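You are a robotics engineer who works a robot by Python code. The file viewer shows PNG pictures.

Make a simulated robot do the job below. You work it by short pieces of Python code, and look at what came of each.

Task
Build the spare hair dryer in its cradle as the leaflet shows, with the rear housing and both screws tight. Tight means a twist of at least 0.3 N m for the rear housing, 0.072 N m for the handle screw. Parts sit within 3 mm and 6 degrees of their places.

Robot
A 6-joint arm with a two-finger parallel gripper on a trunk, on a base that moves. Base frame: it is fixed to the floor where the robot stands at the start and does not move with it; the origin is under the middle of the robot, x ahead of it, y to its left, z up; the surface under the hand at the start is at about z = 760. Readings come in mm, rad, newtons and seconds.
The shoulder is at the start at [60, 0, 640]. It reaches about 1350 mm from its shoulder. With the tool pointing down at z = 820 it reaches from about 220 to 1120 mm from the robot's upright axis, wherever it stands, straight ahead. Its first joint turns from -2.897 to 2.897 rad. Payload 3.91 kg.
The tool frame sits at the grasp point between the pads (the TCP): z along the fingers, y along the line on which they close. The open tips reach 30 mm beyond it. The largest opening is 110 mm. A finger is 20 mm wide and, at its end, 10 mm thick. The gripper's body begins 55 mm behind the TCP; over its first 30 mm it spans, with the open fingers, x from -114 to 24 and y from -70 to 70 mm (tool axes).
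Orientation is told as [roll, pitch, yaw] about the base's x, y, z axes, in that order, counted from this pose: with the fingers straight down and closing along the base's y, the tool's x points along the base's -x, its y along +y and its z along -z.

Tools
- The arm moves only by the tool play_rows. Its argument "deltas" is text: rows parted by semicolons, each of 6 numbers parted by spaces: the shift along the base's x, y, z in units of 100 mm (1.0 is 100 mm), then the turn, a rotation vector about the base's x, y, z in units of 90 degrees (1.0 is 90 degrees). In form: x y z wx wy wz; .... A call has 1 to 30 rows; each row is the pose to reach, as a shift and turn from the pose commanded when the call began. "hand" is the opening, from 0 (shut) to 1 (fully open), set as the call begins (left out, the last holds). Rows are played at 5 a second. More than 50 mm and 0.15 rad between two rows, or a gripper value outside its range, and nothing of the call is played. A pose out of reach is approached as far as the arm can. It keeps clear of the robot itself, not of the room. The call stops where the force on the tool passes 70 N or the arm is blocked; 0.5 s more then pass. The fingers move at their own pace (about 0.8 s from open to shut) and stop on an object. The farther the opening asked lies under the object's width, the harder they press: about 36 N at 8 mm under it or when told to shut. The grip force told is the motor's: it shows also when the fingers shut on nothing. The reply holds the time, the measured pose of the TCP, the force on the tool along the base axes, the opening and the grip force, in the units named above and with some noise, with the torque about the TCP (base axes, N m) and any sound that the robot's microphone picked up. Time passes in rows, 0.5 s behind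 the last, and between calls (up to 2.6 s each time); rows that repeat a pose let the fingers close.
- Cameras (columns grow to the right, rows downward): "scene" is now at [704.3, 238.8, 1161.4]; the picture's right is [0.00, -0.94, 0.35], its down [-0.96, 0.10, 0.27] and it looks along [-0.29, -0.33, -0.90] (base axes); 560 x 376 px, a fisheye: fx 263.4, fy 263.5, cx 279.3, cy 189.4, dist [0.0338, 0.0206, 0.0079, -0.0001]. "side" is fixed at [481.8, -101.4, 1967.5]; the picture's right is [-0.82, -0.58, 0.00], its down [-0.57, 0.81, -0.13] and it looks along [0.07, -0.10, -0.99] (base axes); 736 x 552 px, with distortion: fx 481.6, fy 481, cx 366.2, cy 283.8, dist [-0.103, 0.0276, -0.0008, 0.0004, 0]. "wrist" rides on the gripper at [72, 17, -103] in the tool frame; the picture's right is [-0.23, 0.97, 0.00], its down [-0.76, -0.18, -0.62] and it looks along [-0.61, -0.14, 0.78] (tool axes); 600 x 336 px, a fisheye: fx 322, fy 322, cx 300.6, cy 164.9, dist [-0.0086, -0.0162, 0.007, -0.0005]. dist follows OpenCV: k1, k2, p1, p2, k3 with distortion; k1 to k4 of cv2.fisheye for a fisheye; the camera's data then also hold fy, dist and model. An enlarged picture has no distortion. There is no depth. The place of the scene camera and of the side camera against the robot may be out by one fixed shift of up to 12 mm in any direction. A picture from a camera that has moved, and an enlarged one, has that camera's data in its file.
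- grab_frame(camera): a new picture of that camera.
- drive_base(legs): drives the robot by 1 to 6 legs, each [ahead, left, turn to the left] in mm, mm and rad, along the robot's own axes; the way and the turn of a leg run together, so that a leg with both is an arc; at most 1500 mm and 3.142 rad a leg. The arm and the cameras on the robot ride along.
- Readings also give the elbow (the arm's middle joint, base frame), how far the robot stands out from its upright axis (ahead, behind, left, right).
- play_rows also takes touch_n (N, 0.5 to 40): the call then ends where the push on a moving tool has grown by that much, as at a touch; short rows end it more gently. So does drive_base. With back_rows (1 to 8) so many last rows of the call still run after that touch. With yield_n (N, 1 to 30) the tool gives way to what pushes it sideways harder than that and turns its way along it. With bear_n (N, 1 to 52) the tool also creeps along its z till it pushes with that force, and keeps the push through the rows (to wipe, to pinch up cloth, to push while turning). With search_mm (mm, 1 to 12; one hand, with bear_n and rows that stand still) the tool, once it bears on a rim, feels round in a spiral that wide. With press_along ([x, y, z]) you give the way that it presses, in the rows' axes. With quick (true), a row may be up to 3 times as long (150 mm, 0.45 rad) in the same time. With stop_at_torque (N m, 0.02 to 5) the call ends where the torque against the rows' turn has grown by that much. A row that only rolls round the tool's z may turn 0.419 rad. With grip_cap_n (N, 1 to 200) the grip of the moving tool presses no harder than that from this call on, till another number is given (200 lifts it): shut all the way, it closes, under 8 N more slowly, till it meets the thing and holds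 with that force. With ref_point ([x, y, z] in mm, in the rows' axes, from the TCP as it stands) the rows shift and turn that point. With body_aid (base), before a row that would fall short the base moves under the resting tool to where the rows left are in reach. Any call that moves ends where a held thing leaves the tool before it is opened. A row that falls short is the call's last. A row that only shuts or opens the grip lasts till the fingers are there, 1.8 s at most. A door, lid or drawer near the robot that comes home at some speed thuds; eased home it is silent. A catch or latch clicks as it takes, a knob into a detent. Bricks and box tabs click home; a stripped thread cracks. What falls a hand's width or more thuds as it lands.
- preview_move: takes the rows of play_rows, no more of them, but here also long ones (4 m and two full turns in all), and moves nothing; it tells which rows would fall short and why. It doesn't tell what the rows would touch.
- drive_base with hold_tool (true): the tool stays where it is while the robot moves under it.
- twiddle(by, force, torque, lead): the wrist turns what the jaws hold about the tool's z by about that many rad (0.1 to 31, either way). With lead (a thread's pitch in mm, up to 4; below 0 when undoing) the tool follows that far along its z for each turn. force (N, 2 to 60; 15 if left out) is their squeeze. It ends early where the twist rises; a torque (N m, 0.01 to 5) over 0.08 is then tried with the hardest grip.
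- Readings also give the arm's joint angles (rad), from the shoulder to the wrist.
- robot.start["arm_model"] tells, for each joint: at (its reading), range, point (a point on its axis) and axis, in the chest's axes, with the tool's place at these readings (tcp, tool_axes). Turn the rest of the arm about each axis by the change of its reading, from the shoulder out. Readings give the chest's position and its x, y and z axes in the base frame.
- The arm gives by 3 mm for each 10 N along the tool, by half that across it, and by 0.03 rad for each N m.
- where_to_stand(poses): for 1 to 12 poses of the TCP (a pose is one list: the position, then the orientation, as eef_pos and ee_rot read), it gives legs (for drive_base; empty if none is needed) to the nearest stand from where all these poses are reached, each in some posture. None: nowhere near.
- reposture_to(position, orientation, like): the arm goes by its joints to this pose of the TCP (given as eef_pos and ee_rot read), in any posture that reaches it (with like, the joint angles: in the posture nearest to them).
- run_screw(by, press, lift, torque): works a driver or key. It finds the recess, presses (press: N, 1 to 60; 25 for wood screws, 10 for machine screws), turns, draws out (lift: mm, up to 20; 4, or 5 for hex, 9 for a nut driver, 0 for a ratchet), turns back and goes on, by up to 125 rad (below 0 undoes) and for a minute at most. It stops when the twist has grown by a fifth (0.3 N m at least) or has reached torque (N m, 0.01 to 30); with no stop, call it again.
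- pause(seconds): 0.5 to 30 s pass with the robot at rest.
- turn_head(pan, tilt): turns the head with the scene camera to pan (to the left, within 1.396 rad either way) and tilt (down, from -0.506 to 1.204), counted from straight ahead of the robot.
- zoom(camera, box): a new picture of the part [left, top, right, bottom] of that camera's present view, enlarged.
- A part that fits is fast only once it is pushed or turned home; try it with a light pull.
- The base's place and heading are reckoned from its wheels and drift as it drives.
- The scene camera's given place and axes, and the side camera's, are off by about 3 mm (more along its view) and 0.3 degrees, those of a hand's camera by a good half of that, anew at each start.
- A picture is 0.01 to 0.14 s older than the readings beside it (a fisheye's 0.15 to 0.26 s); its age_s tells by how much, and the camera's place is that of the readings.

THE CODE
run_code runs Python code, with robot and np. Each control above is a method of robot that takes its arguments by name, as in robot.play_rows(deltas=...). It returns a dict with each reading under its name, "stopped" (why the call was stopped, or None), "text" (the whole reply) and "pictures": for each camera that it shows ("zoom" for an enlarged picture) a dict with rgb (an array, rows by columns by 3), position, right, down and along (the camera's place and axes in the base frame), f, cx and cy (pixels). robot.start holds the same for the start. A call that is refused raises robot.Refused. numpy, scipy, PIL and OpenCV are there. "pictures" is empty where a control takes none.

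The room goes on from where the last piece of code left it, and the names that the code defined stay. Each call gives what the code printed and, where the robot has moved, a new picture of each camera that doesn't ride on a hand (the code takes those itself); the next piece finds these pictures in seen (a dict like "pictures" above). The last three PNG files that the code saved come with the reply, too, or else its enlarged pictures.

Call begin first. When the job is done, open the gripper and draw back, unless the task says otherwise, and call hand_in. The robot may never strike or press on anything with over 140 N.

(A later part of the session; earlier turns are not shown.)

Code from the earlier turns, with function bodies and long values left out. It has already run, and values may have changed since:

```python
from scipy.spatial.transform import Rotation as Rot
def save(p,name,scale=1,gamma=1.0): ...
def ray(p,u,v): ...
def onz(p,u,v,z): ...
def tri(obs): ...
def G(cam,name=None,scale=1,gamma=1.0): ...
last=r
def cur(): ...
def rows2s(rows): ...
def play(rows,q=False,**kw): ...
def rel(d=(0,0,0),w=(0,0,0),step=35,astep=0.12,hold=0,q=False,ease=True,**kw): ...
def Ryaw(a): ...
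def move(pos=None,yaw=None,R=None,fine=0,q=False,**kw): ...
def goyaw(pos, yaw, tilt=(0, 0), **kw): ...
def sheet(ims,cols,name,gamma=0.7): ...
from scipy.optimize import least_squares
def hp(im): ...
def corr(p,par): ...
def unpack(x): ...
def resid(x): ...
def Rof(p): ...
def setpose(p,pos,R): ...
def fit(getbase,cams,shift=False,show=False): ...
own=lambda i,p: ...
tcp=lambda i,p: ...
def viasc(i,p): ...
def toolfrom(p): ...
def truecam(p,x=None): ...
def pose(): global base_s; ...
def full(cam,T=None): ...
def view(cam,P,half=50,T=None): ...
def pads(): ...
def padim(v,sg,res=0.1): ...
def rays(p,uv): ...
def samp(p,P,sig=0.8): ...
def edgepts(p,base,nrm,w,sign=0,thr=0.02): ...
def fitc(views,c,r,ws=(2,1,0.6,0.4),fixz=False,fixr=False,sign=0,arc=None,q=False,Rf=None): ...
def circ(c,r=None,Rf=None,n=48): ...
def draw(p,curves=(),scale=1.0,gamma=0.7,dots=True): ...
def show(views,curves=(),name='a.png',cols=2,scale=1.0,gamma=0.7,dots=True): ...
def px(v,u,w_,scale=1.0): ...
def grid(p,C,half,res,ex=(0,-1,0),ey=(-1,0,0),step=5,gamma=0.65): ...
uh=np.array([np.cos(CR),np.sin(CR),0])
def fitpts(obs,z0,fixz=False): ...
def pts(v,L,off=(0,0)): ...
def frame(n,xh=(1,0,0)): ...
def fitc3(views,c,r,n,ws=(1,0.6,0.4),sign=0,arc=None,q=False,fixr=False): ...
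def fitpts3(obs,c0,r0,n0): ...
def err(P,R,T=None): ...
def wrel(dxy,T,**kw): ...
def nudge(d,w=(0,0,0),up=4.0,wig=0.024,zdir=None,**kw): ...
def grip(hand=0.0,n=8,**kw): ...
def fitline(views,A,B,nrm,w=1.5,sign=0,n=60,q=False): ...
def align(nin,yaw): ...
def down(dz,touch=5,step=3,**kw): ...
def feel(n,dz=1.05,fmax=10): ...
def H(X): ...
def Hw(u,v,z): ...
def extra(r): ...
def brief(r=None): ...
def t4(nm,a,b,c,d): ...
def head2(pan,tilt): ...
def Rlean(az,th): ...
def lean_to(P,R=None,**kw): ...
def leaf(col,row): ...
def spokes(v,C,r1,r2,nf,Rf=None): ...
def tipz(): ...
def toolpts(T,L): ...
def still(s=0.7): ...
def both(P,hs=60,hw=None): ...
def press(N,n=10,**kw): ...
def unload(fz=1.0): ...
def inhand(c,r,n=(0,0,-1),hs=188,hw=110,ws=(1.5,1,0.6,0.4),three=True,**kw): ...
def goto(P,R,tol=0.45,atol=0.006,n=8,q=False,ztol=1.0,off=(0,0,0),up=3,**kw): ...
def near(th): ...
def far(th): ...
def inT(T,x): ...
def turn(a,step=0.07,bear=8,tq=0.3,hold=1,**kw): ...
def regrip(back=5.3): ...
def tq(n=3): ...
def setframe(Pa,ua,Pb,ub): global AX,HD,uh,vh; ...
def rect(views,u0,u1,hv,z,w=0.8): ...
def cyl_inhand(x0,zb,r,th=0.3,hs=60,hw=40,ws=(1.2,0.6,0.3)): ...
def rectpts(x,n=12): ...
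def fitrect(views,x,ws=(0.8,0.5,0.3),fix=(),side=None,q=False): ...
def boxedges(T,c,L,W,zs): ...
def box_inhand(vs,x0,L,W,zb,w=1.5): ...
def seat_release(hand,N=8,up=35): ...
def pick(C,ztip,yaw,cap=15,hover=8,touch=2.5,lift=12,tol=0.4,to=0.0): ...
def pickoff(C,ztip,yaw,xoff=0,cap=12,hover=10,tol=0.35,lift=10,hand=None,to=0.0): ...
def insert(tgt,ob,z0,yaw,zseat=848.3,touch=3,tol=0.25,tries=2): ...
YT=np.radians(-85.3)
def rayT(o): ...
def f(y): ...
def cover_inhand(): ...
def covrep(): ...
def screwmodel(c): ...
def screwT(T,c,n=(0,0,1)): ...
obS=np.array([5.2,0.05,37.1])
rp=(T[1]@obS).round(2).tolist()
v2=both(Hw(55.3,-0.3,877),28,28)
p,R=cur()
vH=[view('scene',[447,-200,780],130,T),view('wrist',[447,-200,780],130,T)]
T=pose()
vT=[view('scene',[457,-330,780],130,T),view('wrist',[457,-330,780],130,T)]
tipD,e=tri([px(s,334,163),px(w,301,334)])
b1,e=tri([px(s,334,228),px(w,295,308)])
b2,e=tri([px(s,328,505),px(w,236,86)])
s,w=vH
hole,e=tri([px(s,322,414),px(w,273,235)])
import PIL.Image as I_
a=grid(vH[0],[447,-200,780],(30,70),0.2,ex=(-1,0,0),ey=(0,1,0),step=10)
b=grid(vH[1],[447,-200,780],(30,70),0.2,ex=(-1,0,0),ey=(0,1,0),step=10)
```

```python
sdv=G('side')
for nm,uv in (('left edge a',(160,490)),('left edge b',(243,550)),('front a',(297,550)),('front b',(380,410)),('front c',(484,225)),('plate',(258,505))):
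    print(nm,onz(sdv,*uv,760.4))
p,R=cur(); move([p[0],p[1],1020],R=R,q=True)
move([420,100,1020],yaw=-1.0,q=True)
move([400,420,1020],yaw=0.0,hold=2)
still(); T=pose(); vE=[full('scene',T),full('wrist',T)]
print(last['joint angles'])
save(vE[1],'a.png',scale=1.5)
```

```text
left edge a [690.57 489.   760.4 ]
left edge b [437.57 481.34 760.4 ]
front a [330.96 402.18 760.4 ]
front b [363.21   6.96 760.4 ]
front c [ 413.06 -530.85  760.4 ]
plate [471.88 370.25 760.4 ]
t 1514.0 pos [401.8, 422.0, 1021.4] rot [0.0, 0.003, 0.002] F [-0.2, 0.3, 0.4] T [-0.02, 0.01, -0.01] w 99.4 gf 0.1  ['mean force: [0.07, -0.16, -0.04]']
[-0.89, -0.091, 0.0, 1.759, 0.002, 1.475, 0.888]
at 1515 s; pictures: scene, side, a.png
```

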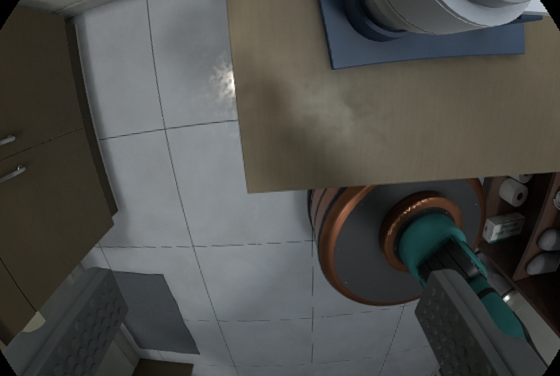

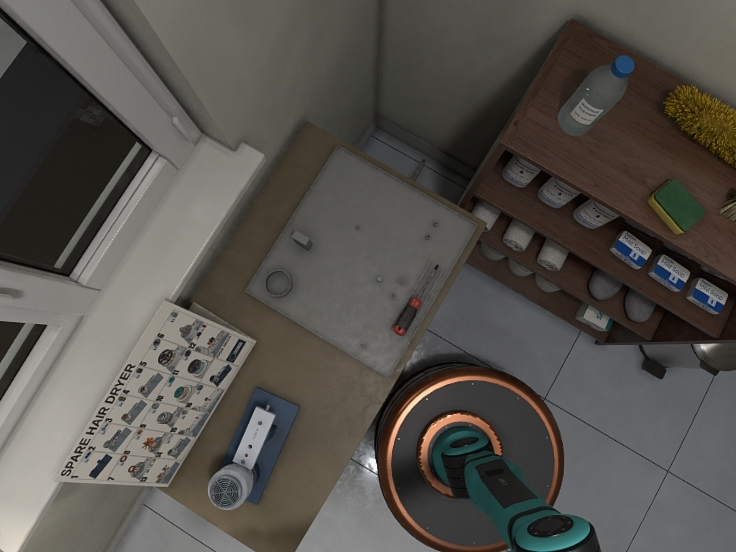

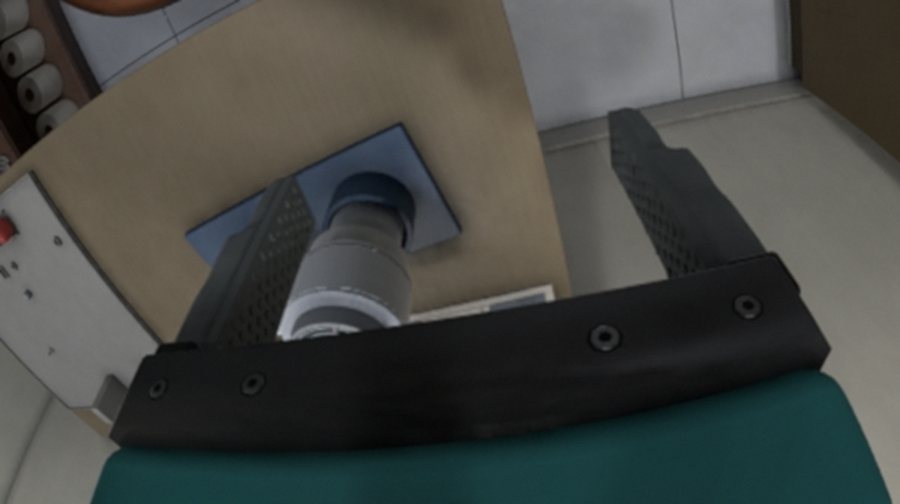

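```python
s=vE[0]
for nm,uv in (('corner',(247,192.5)),('front',(400,186)),('front',(500,177)),('left',(228,10)),('plate',(333,68)),('cab',(117,212))):
    print(nm,onz(s,*uv,760.4 if nm!='cab' else 0))
def Rlevel(az,dip):
    "tool z toward az, dipping by dip below level; head up"
    z=np.array([np.cos(az)*np.cos(dip),np.sin(az)*np.cos(dip),-np.sin(dip)]); y=np.array([-np.sin(az),np.cos(az),0]); return np.c_[np.cross(y,z),y,z]
print(Rlevel(0,np.pi/2),Ryaw(0))
def prev(L):
    p,Rc=cur(); rows=[np.r_[np.array(P,float)-p,Rot.from_matrix(R@Rc.T).as_rotvec()] for P,R in L]
    r=robot.preview_move(deltas=rows2s(rows)); print(r['text'])
az=np.radians(4.8)
for y in (420,380,330):
    x=331+(402-y)*0.084
    prev([([x,y,950],Rlevel(az,1.0)),([x-60,y,900],Rlevel(az,0.5)),([x-70,y,850],Rlevel(az,0.06)),([x-70,y,780],Rlevel(az,0.06)),([x+25,y,777],Rlevel(az,0.06)),([x+25,y,1080],Rlevel(az,0.06)),([x+25,y,1080],Rlevel(az,1.57))])
```

```text
corner [331.3  457.05 760.4 ]
front [340.63 265.73 760.4 ]
front [356.28  95.75 760.4 ]
left [537.1  471.66 760.4 ]
plate [475.66 362.37 760.4 ]
cab [-137.83 1247.55    0.  ]
[[-1. -0.  0.]
 [ 0.  1.  0.]
 [-0.  0. -1.]] [[-1.  0.  0.]
 [ 0.  1.  0.]
 [ 0.  0. -1.]]
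every row is in reach
would fall short: row 4, 5 (row 4: joint 3 at its end (1 is at the shoulder); short by 54.0 mm and 0.0 rad; another posture of the arm reaches the last pose; with body_aid the robot looks for a place from which the rows are in reach)
would fall short: row 3, 4, 5, 6 (row 3: joint 3 at its end (1 is at the shoulder); short by 20.0 mm and 0.157 rad; another posture of the arm reaches the last pose; with body_aid the robot looks for a place from which the rows are in reach)
at 1515 s; pictures: scene, side
```

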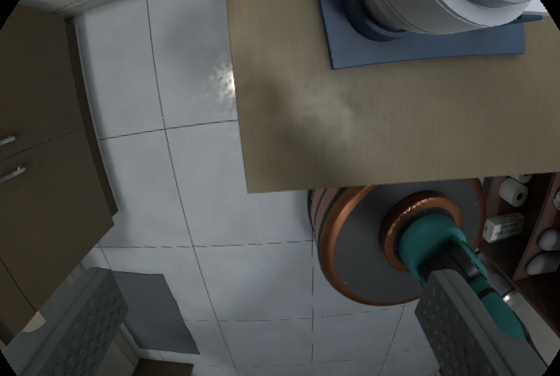

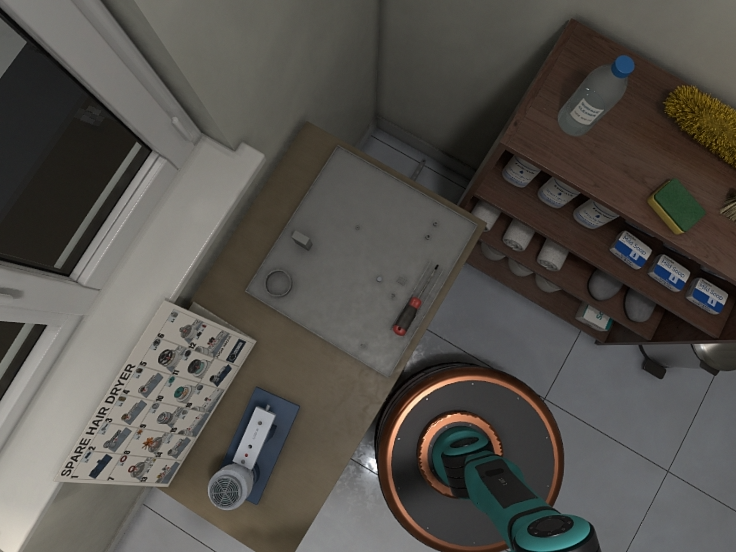

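```python
for y,az_ in ((410,0.0),(400,0.0)):
    prev([([362,y,950],Rlevel(az_,1.0)),([362,y,900],Rlevel(az_,0.5)),([362,y,850],Rlevel(az_,0.06)),([362,y,777],Rlevel(az_,0.06)),([362,y,1080],Rlevel(az_,0.06)),([362,y,1080],Rlevel(az_,1.57))])
move([420,100,1020],yaw=-1.0,q=True)
YD=np.radians(-85.6); GD=np.array([440.2,-214.0,781.5])
move([440,-214,1000],yaw=YD,q=True,hand=0.38)
move([440,-214,850],yaw=YD,hold=2)
still(); T=pose()
vG=[view('scene',[441,-215,780],120,T),view('wrist',[441,-215,780],110,T)]
ed=np.array([np.cos(YD),np.sin(YD),0])
show(vG,[np.array([GD+ed*t-[0,0,0.06*t] for t in np.arange(-46,160,4)])],'a.png')
```

```text
every row is in reach
every row is in reach
t 1523.9 pos [440.9, -214.3, 850.4] rot [0.002, -0.002, -1.496] F [0.0, 0.8, -0.4] T [0.0, 0.02, 0.0] w 41.4 gf 0.1  ['mean force: [0.01, -0.19, -0.45]']
at 1525 s; pictures: scene, side, a.png
```

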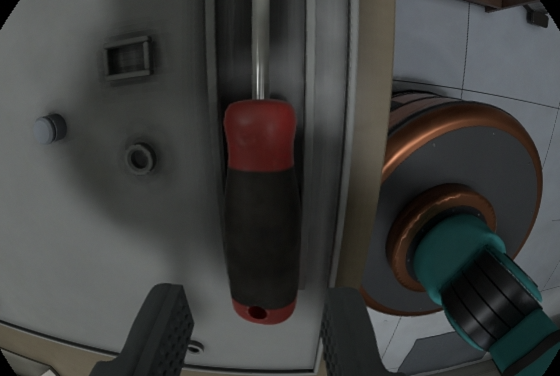

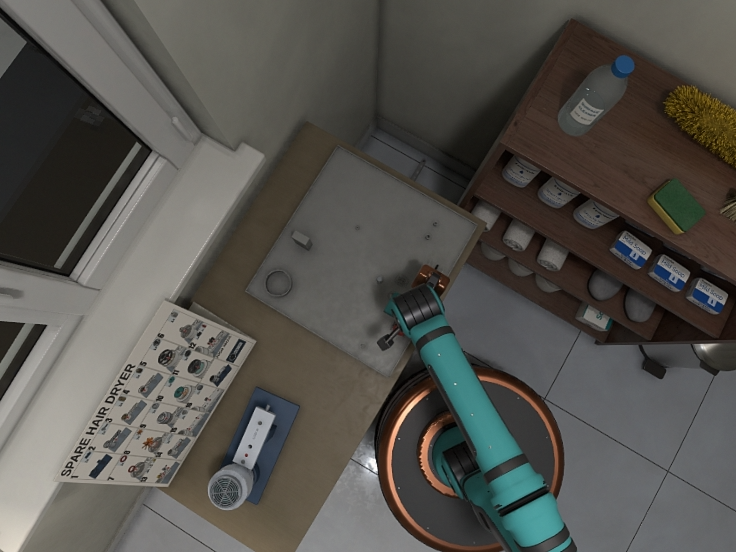

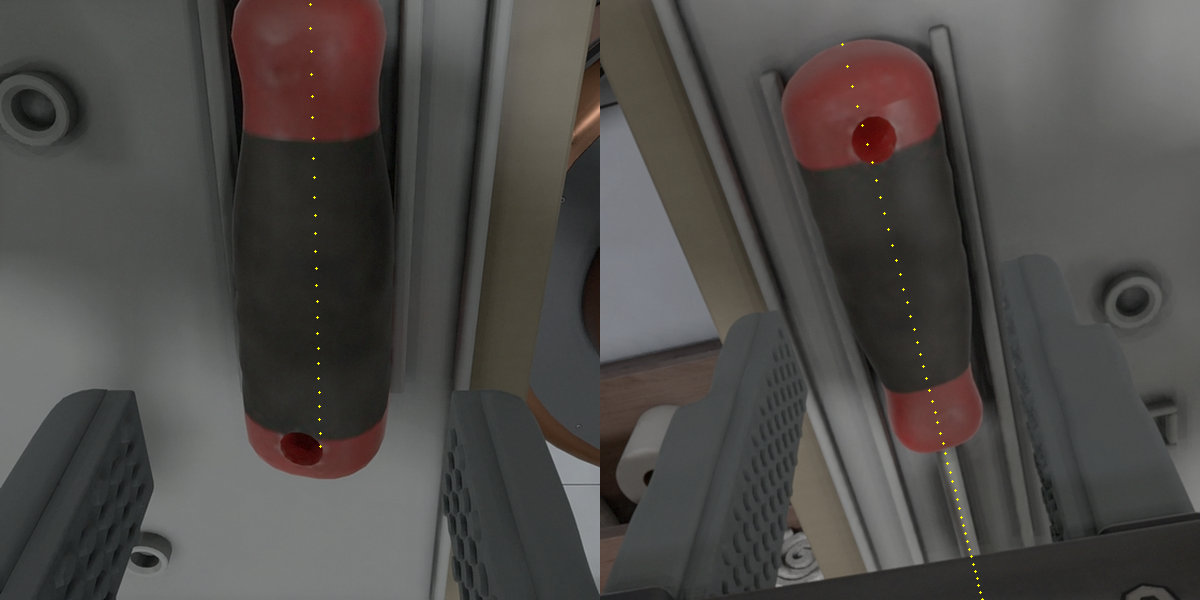

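```python
GD=np.array([440.5,-214.0,781.5]); drv0=dict(G=GD.copy(),yaw=YD,hole=hole.copy(),tip=tipD.copy())
pick(GD,774.3,YD,cap=200,hover=28,tol=0.5,lift=0,to=0.0)
Tg=pose(); drv0['T']=Tg
rel([0,0,25],step=4,hold=2)
still(); T=pose()
vG=[view('scene',T[0]+T[1]@[-70,0,25],188,T),view('wrist',T[0]+T[1]@[20,0,22],130,T)]
show(vG,[np.array([T[0]+T[1]@(Tg[1].T@(GD+ed*t-[0,0,0.06*t]-Tg[0])) for t in np.arange(-46,160,4)])],'a.png')
print(tq())
```

```text
goto 2 err [ 0.07 -0.1  -0.89] [-0.8 -3.6  1. ] F [-0.6, -0.2, -0.1]
tips [ 440.43 -214.6   773.19] off [-0.07 -0.6 ]
t 1534.2 pos [441.2, -215.5, 802.7] rot [-0.005, 0.001, -1.494] F [0.7, 0.3, 0.9] T [0.0, -0.05, 0.02] w 32.8 gf 36.2  ['mean force: [0.23, 0.67, 0.45]']
tips at grip [ 440.76 -214.37  773.13]
t 1536.5 pos [442.1, -213.9, 829.1] rot [-0.003, 0.005, -1.497] F [0.3, -0.4, -0.9] T [0.07, 0.01, 0.0] w 32.8 gf 35.4  ['mean force: [-0.07, -0.4, -0.68]']
(array([ 0.03, -0.03,  0.  ]), array([-0.53,  0.27, -0.93]))
at 1539 s; pictures: scene, side, a.png
```

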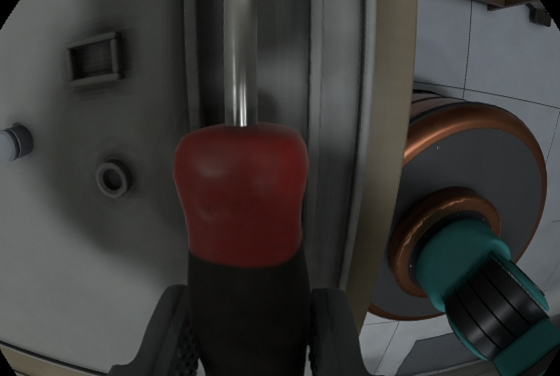

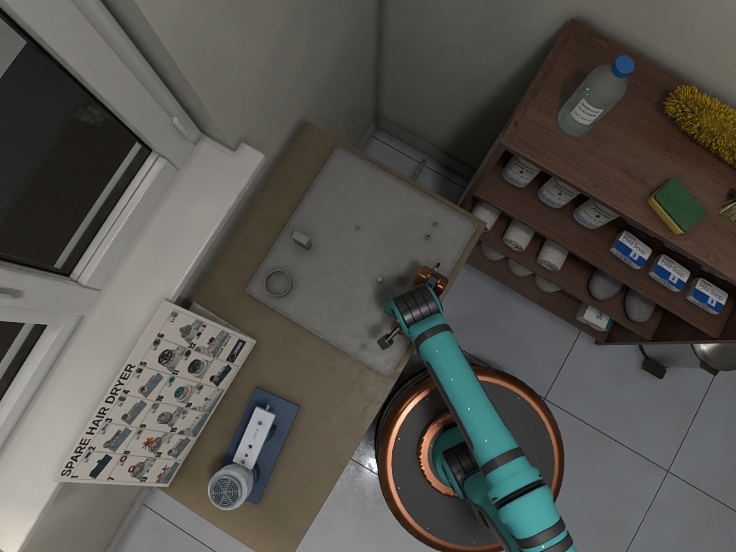

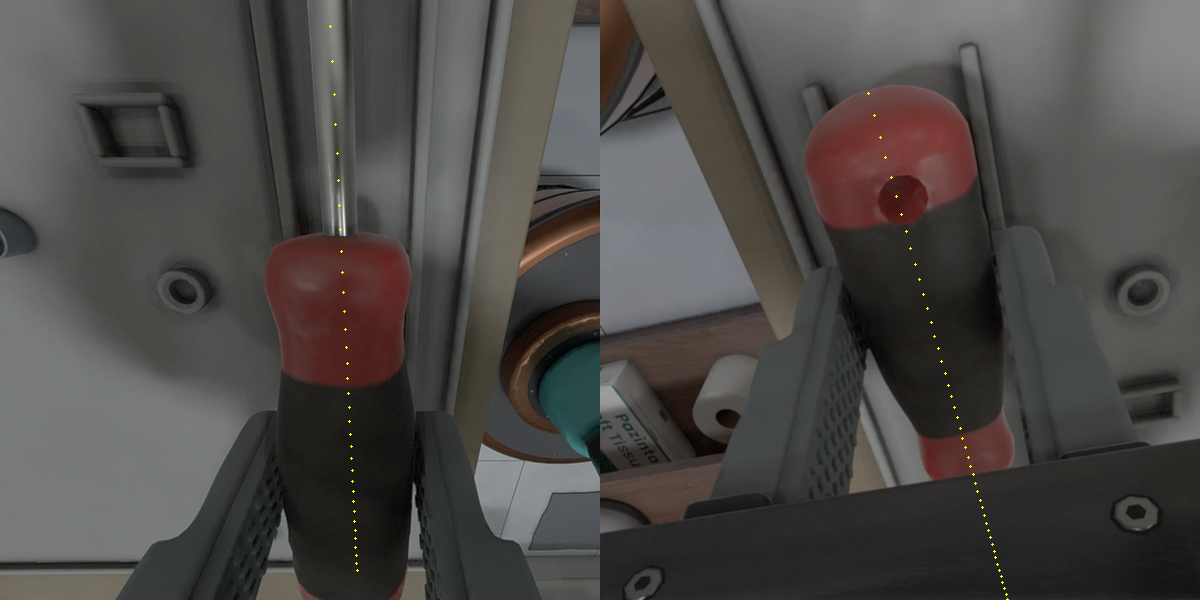

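```python
p,R=cur(); move([p[0],p[1],1020],R=R,q=True,step=25)
move([410,100,1020],yaw=-0.8,q=True,step=30)
move([384,408,1020],yaw=0.0,q=True,step=30)
move([384,408,830],yaw=0.0,hold=2,step=20)
still(); T=pose(); print(T[0],last['joint angles'])
vG=[view('scene',T[0]+T[1]@[-70,0,25],188,T),view('wrist',T[0]+T[1]@[40,0,50],130,T)]
edge=np.array([[331.3+0.069*t,457-t,760.4] for t in range(0,150,4)])
show(vG,[np.array([T[0]+T[1]@(Tg[1].T@(GD+ed*t-[0,0,0.06*t]-Tg[0])) for t in np.arange(-46,160,4)]),edge],'a.png')
```

```text
t 1551.5 pos [384.5, 405.7, 830.0] rot [0.001, 0.003, -0.001] F [-0.3, -0.3, -1.3] T [-0.04, 0.03, 0.0] w 32.6 gf 35.7  ['mean force: [-0.26, 0.32, -1.28]']
[384.89 405.86 830.52] [-0.897, -0.07, 0.0, 2.091, 0.002, 1.119, 0.895]
at 1552 s; pictures: scene, side, a.png
```

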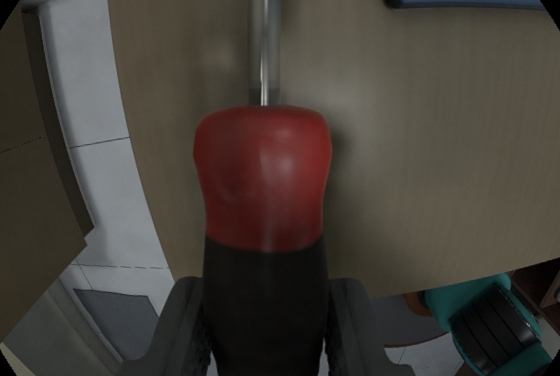

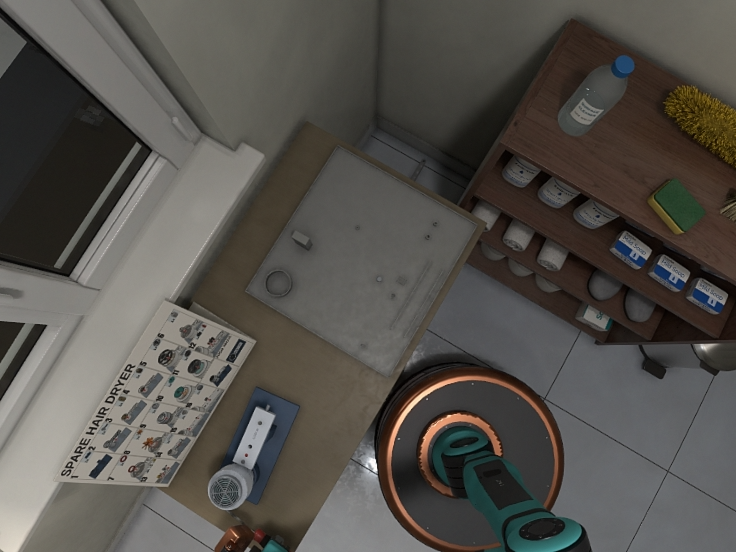

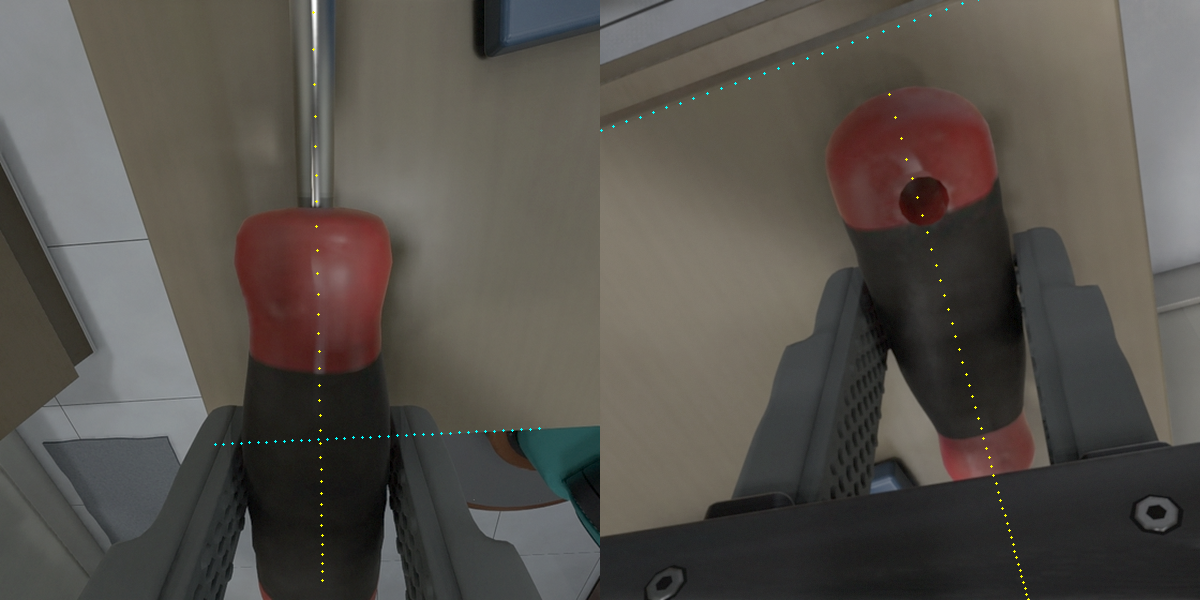

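```python
move([382,406,803],yaw=0.0,hold=1,step=8,q=True)
r=down(10,2.5,step=1.1); still(0.5); T=pose(); print(T[0],last['wrist_force'],last['torque'])
play([np.zeros(6)]*6,bear_n=2); T=pose(); print(T[0],last['wrist_force'],last['torque'])
grip(0.36,5,q=True); still(1.0); T=pose()
v1=view('wrist',T[0]+T[1]@[20,0,22],110,T)
still(2.0); T=pose()
v2=view('wrist',T[0]+T[1]@[20,0,22],110,T)
show([v1,v2],[np.array([T[0]+T[1]@(Tg[1].T@(GD+ed*t-[0,0,0.06*t]-Tg[0])) for t in np.arange(-46,160,4)]),edge],'a.png')
```

```text
t 1556.4 pos [381.6, 405.2, 796.8] rot [0.0, -0.004, 0.001] F [0.2, -0.3, -2.3] T [0.01, 0.0, -0.04] w 32.6 gf 35.8 STOP stopped in row 10: the force on the tool changed by as much as was ask []
[381.96 405.31 797.  ] [0.3, -0.1, -0.9] [0.01, 0.07, -0.01]
t 1558.2 pos [381.3, 405.5, 796.4] rot [0.0, -0.004, 0.001] F [0.2, 0.7, 2.3] T [0.04, 0.01, -0.01] w 32.6 gf 36.1  ['mean force: [0.07, 1.58, 1.4]']
[381.68 405.54 796.55] [0.2, 0.7, 2.3] [0.04, 0.01, -0.01]
at 1563 s; pictures: scene, side, a.png
```

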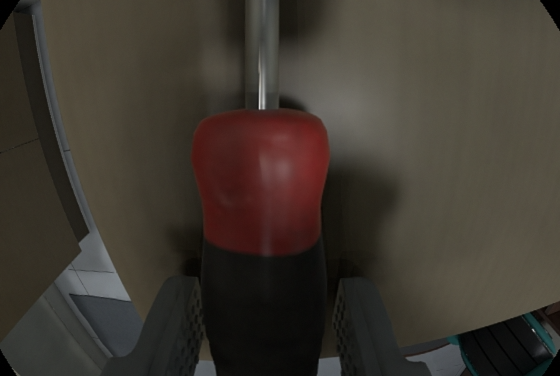

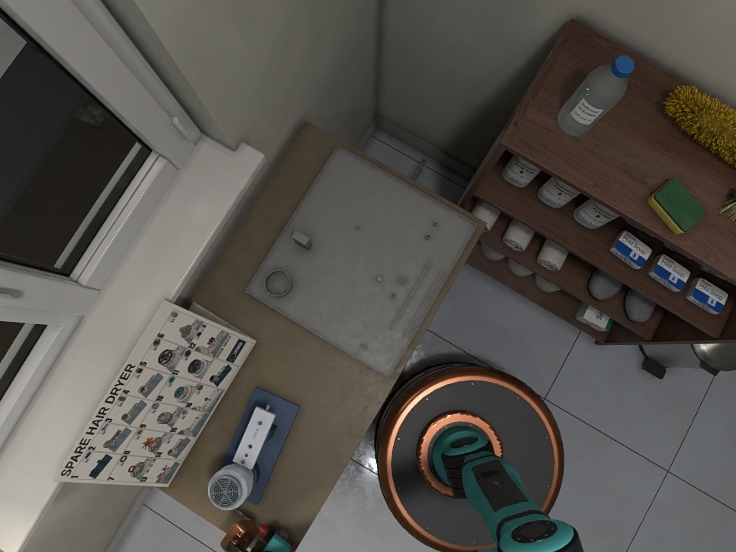

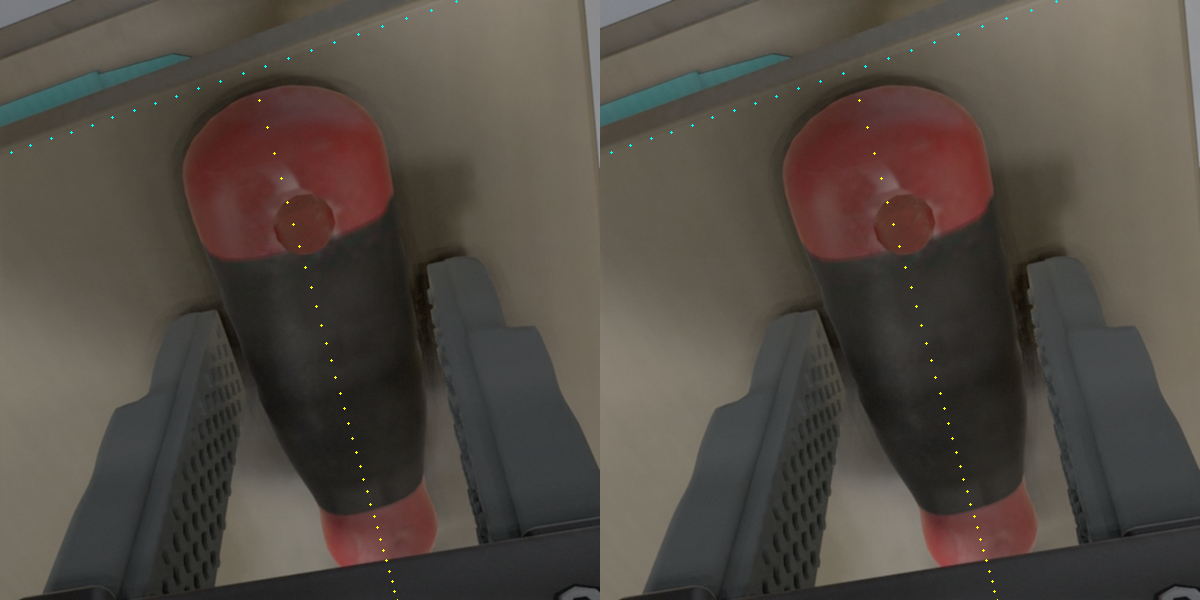

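```python
rel([0,0,40],step=6,hold=1,q=True)
move([440,406,900],yaw=0.0,hold=2,hand=0.5,q=True)
still(); T=pose(); vA=[view('scene',[500,406,770],110,T),view('wrist',[440,406,775],168,T)]
move([345,406,880],yaw=0.0,hold=2,q=True)
still(); T=pose(); vB=[view('scene',[400,406,775],150,T),view('wrist',[330,406,740],168,T)]
show(vA+vB,[edge],'a.png')
```

```text
at 1569 s; pictures: scene, side, a.png
```

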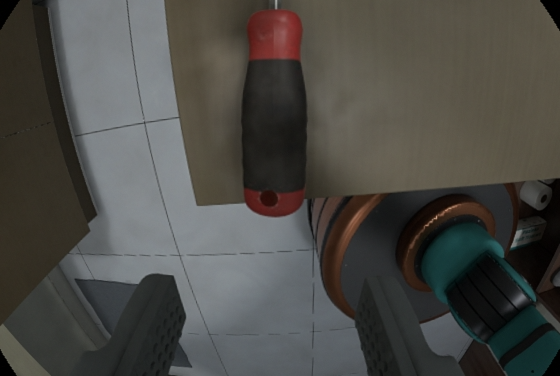

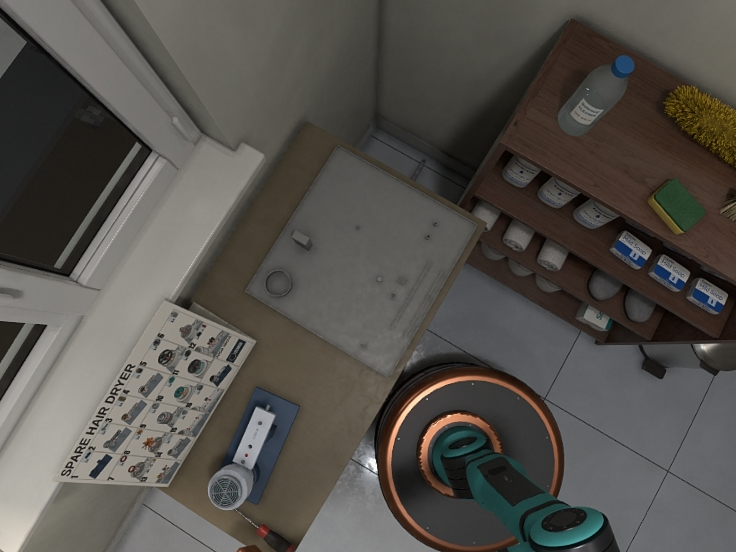

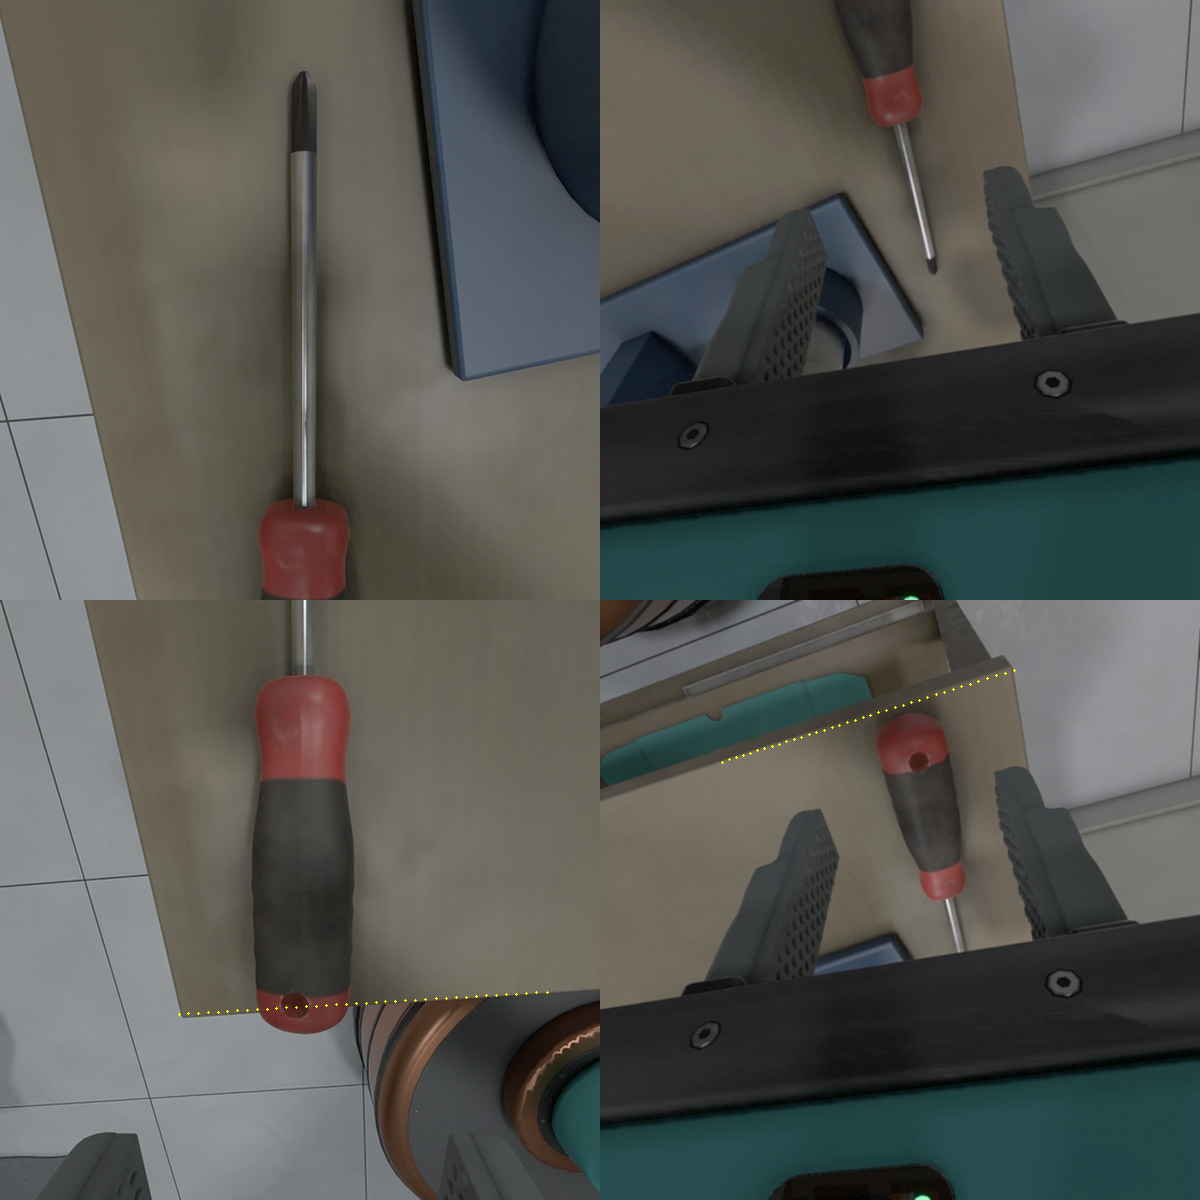

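```python
move([440,530,850],yaw=0.0,hold=2,q=True)
still(); T=pose(); vC=[view('scene',[492,406,770],80,T),view('scene',[390,406,775],70,T)]
ax0=np.array([[381.7+t,405.8,775.8-0.06*t] for t in np.arange(-46,161,5)])
show([vA[0],vB[0]]+vC,[ax0],'a.png')
```

```text
at 1572 s; pictures: scene, side, a.png
```

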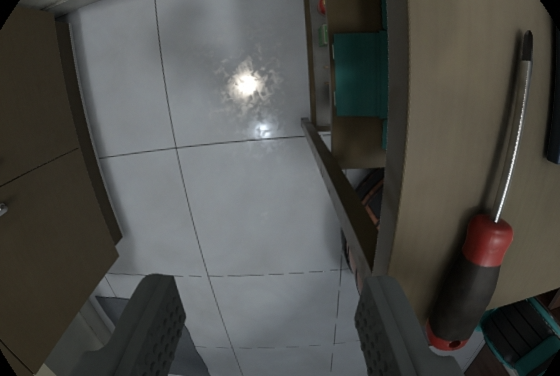

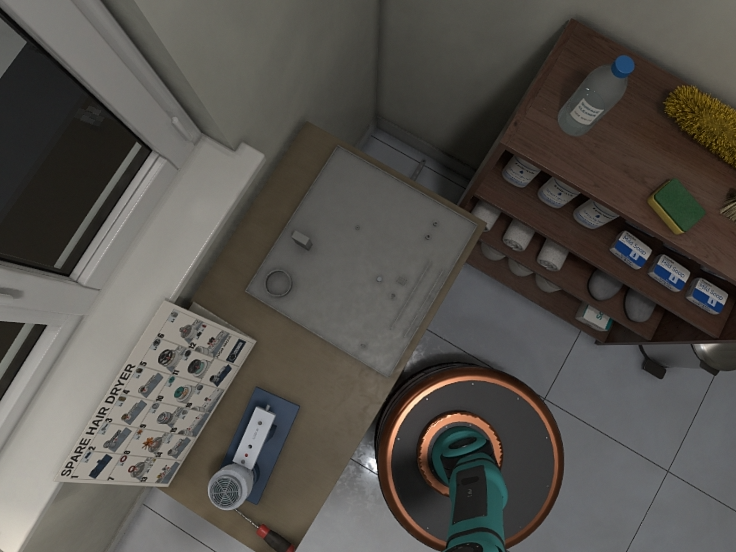

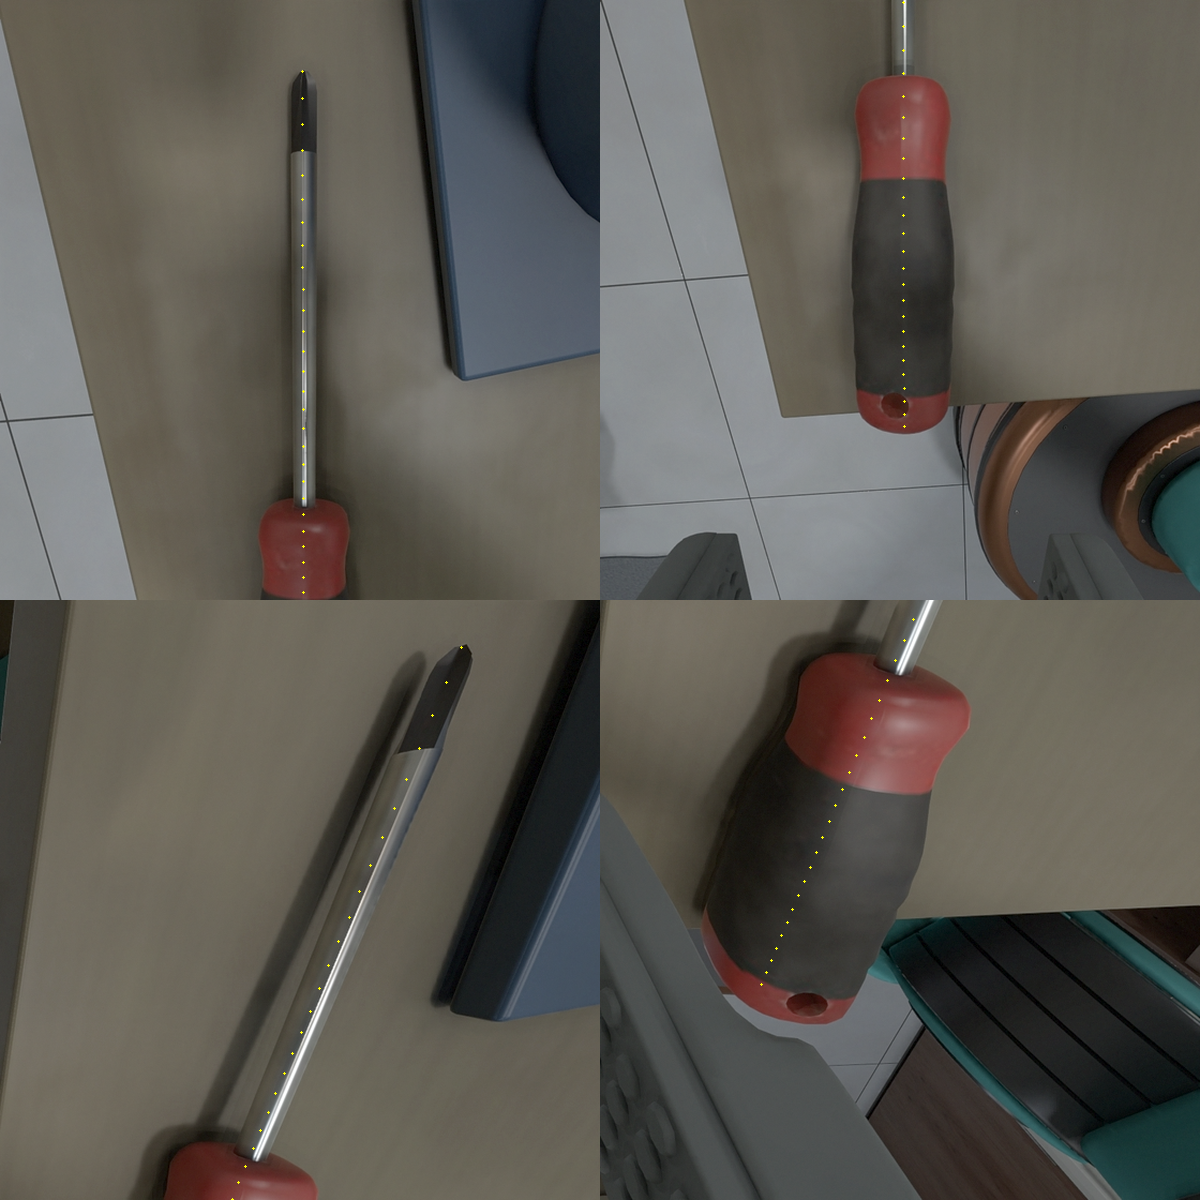

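```python
def fitshaft(views,A,B,r,ws=(1.2,0.7,0.4),fixr=False,q=False):
    A=np.array(A,float);B=np.array(B,float)
    for w in ws:
        e=(B-A)/np.linalg.norm(B-A); F=frame(e,(0.3,0.5,0.8)); D=[]
        for p in views:
            X=A+np.linspace(0,1,60)[:,None]*(B-A); n=np.cross(e,X-p['position']); n/=np.linalg.norm(n,axis=1)[:,None]
            for sg in (1,-1):
                uv,wt=edgepts(p,X+sg*r*n,sg*n,w)
                if len(uv): D.append((p['position'],rays(p,uv),wt,sg))
        def f(y):
            a=A+F[:,:2]@y[:2];b=B+F[:,:2]@y[2:4];e2=(b-a)/np.linalg.norm(b-a);o=[]
            for P,d,wt,sg in D:
                n=np.cross(e2,d);n/=np.linalg.norm(n,axis=1)[:,None]; o.append((sg*(n@(P-a))-y[4])*wt/0.4)
            return np.r_[np.concatenate(o),(y[4]-r)*(100 if fixr else 0.01),y[:4]*0.01]
        so=least_squares(f,[0,0,0,0,r],loss='cauchy',f_scale=w/5);y=so.x;A=A+F[:,:2]@y[:2];B=B+F[:,:2]@y[2:4];r=y[4]
    if not q: print('shaft',A.round(2),B.round(2),'r',round(r,2),'n',len(so.fun),'inl',(abs(so.fun)<0.15).mean().round(2))
    return A,B,r
A,B,r_=fitshaft([vA[0],vC[0]],[445,405.7,772.6],[535,405.7,766.8],3.0)
e=(B-A)/np.linalg.norm(B-A); print(e,np.arcsin(-e[2]),np.arctan2(e[1],e[0]))
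tp,er=tri([px(vA[0],304,71),px(vC[0],466,45)]); print('tip',tp,er)
tp=A+e*((tp-A)@e)
ax1=np.array([tp-e*t for t in np.arange(0,206,5)])
print(ax1[-1])
show([vA[0],vB[0]]+vC,[ax1],'a.png',scale=0.8)
```

```text
shaft [444.94 405.75 771.66] [534.95 405.56 766.09] r 3.07 n 243 inl 0.91
[ 1.   -0.   -0.06] 0.06178711451082593 -0.002093008810942867
tip [540.86 405.46 766.53] [0.07, 0.07]
[336.21 405.97 778.39]
at 1572 s; pictures: a.png
```

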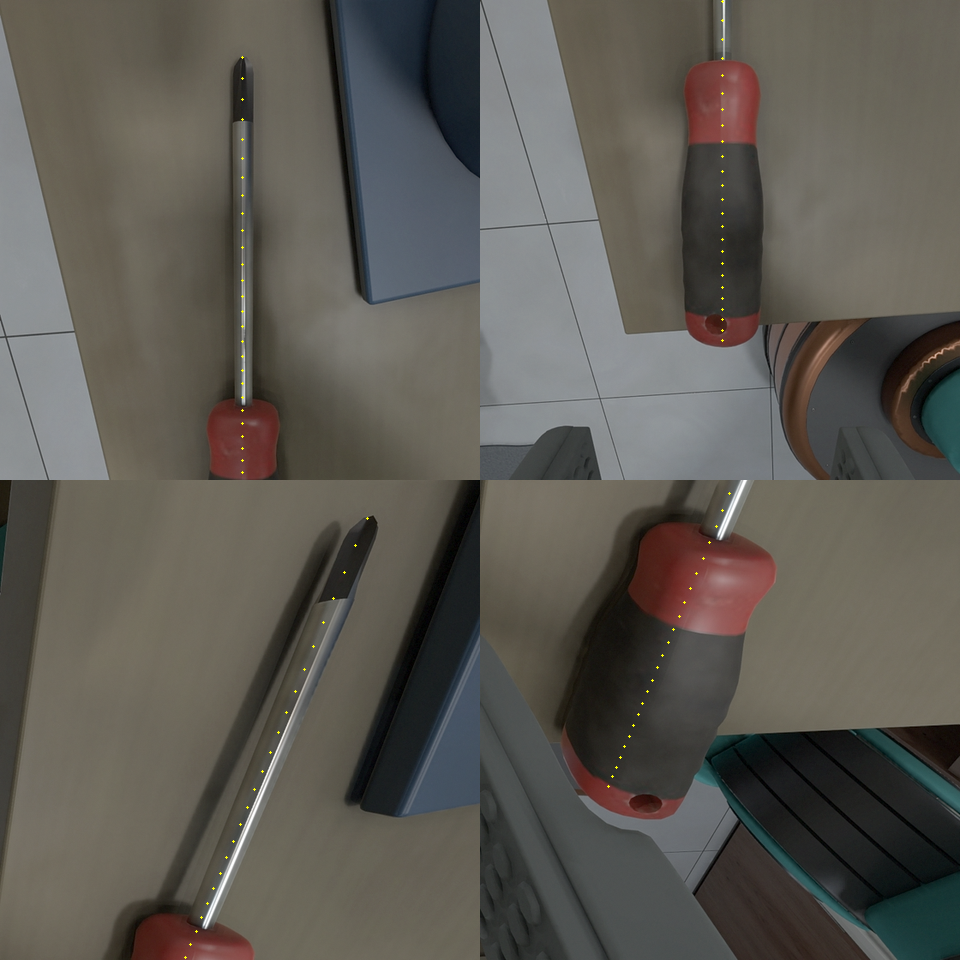

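```python
v=vC[1]; Z_=[]
for a,b in (((800,680),(970,712)),((785,735),(931,793)),((736,820),(912,880)),((707,905),(875,960))):
    o,d1=ray(*px(v,a[0]-600,a[1]-600)); o,d2=ray(*px(v,b[0]-600,b[1]-600)); d=d1+d2; X=o+d*(405.85-o[1])/d[1]; print(X); Z_.append(X)
# silhouette tangent planes: elevation angles round the axis
import PIL.Image as I_
a=grid(v,[390,405.85,777],(60,30),0.12,ex=(1,0,0),ey=(0,0,-1),step=5); I_.fromarray(a).save('a.png')
```

```text
[431.67 405.85 772.16]
[413.57 405.85 773.7 ]
[386.91 405.85 775.14]
[357.96 405.85 777.42]
at 1572 s; pictures: a.png
```

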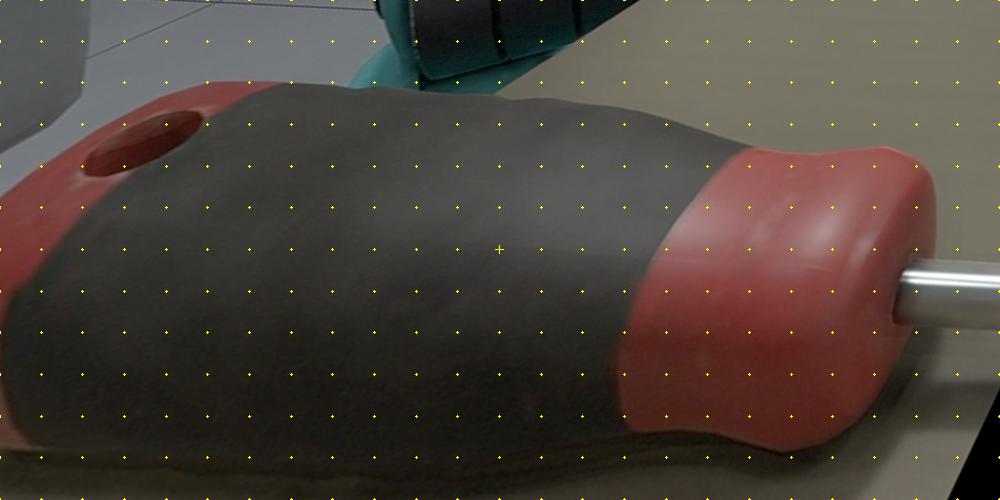

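```python
dip=0.061; RL=Rlevel(-0.002,dip); GL=np.array([366.2,405.9,776.7])
move([400,410,950],yaw=0.0,q=True,hand=0.45)
move([366,410,930],R=Rlevel(0,1.0),q=True,astep=0.08)
move([366,410,890],R=Rlevel(0,0.5),q=True,astep=0.08)
move([366,408,850],R=RL,hold=2,astep=0.08)
still(); T=pose(); print(T[0],last['joint angles'],last['elbow'] if 'elbow' in last else None)
vL=[view('scene',[450,406,775],188,T),view('wrist',[366,406,776],168,T)]
show(vL,[ax1,edge],'a.png')
```

```text
t 1580.2 pos [368.1, 406.7, 850.8] rot [0.025, -1.504, -0.017] F [-0.9, -1.2, 0.4] T [0.04, 0.0, 0.01] w 49.5 gf 0.0  ['mean force: [-0.01, 0.14, 0.07]']
[367.33 407.78 850.93] [-1.325, -0.058, 0.0, 2.454, -1.721, 1.358, 2.407] [60.0, 12.4, 1234.9]
at 1581 s; pictures: scene, side, a.png
```

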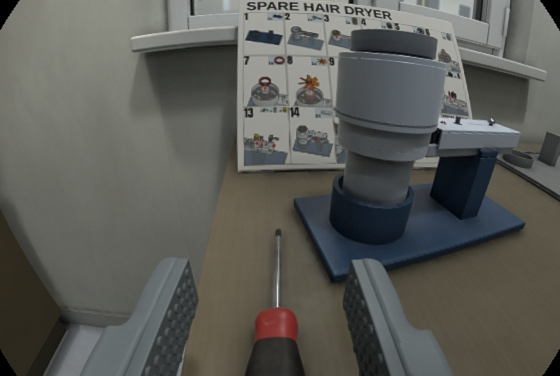

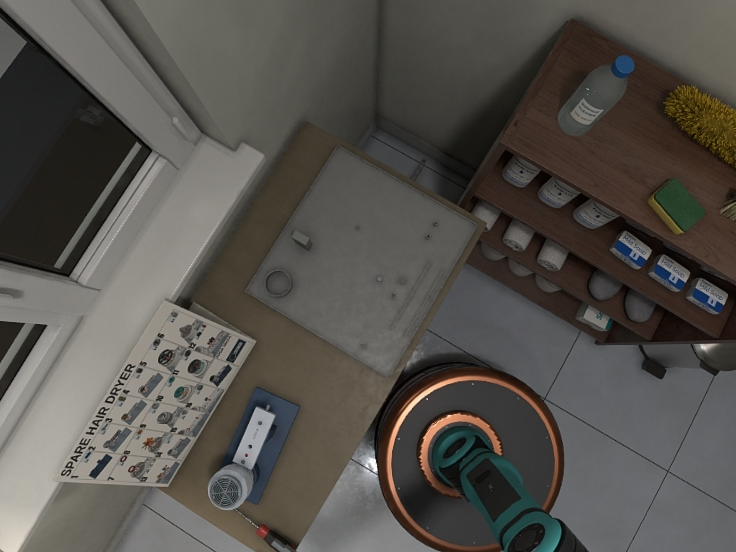

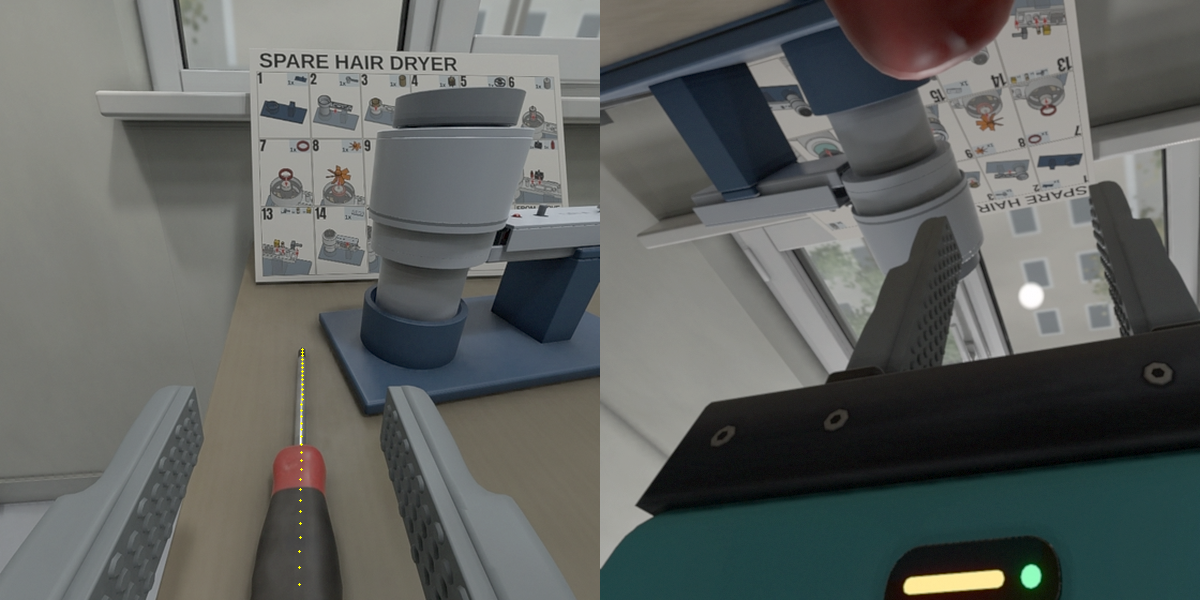

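```python
r=move(GL+[0,0,25],R=RL,step=8,hold=1,touch_n=4)
still(0.5); print(pose()[0],last['joint angles'])
r=move(GL+[0,0,4],R=RL,step=4,hold=1,touch_n=4)
still(0.5); print(pose()[0],last['joint angles'])
if not r['stopped']:
    goto(GL,RL,tol=0.45,atol=0.004,n=10,ztol=2.0)
T=pose(); print(T[0],last['joint angles'])
vL=[view('scene',[450,406,775],188,T),view('wrist',[366,406,776],168,T)]
show(vL,[np.array([T[0]+T[1]@[0,0,t] for t in range(-30,176,5)]),edge],'a.png')
```

```text
t 1583.9 pos [366.0, 405.0, 800.7] rot [0.004, -1.512, -0.005] F [-0.5, -0.3, -0.1] T [0.02, 0.0, -0.02] w 49.5 gf 0.1  []
[366.4  404.68 801.12] [-1.326, 0.021, 0.0, 2.498, -1.737, 1.382, 2.529]
t 1586.6 pos [366.7, 406.5, 780.5] rot [-0.012, -1.504, 0.003] F [0.5, -0.6, 0.4] T [0.04, 0.02, -0.02] w 49.5 gf 0.1  []
[365.99 405.93 781.02] [-1.33, 0.058, 0.0, 2.505, -1.731, 1.389, 2.571]
  goto 1 err [ 0.69 -0.06  0.01] [ 2.2  1.3 -1.4] F [0.3, 0.4, -0.7]
[365.51 405.96 776.69] [-1.33, 0.066, 0.0, 2.512, -1.745, 1.393, 2.587]
at 1588 s; pictures: scene, side, a.png
```

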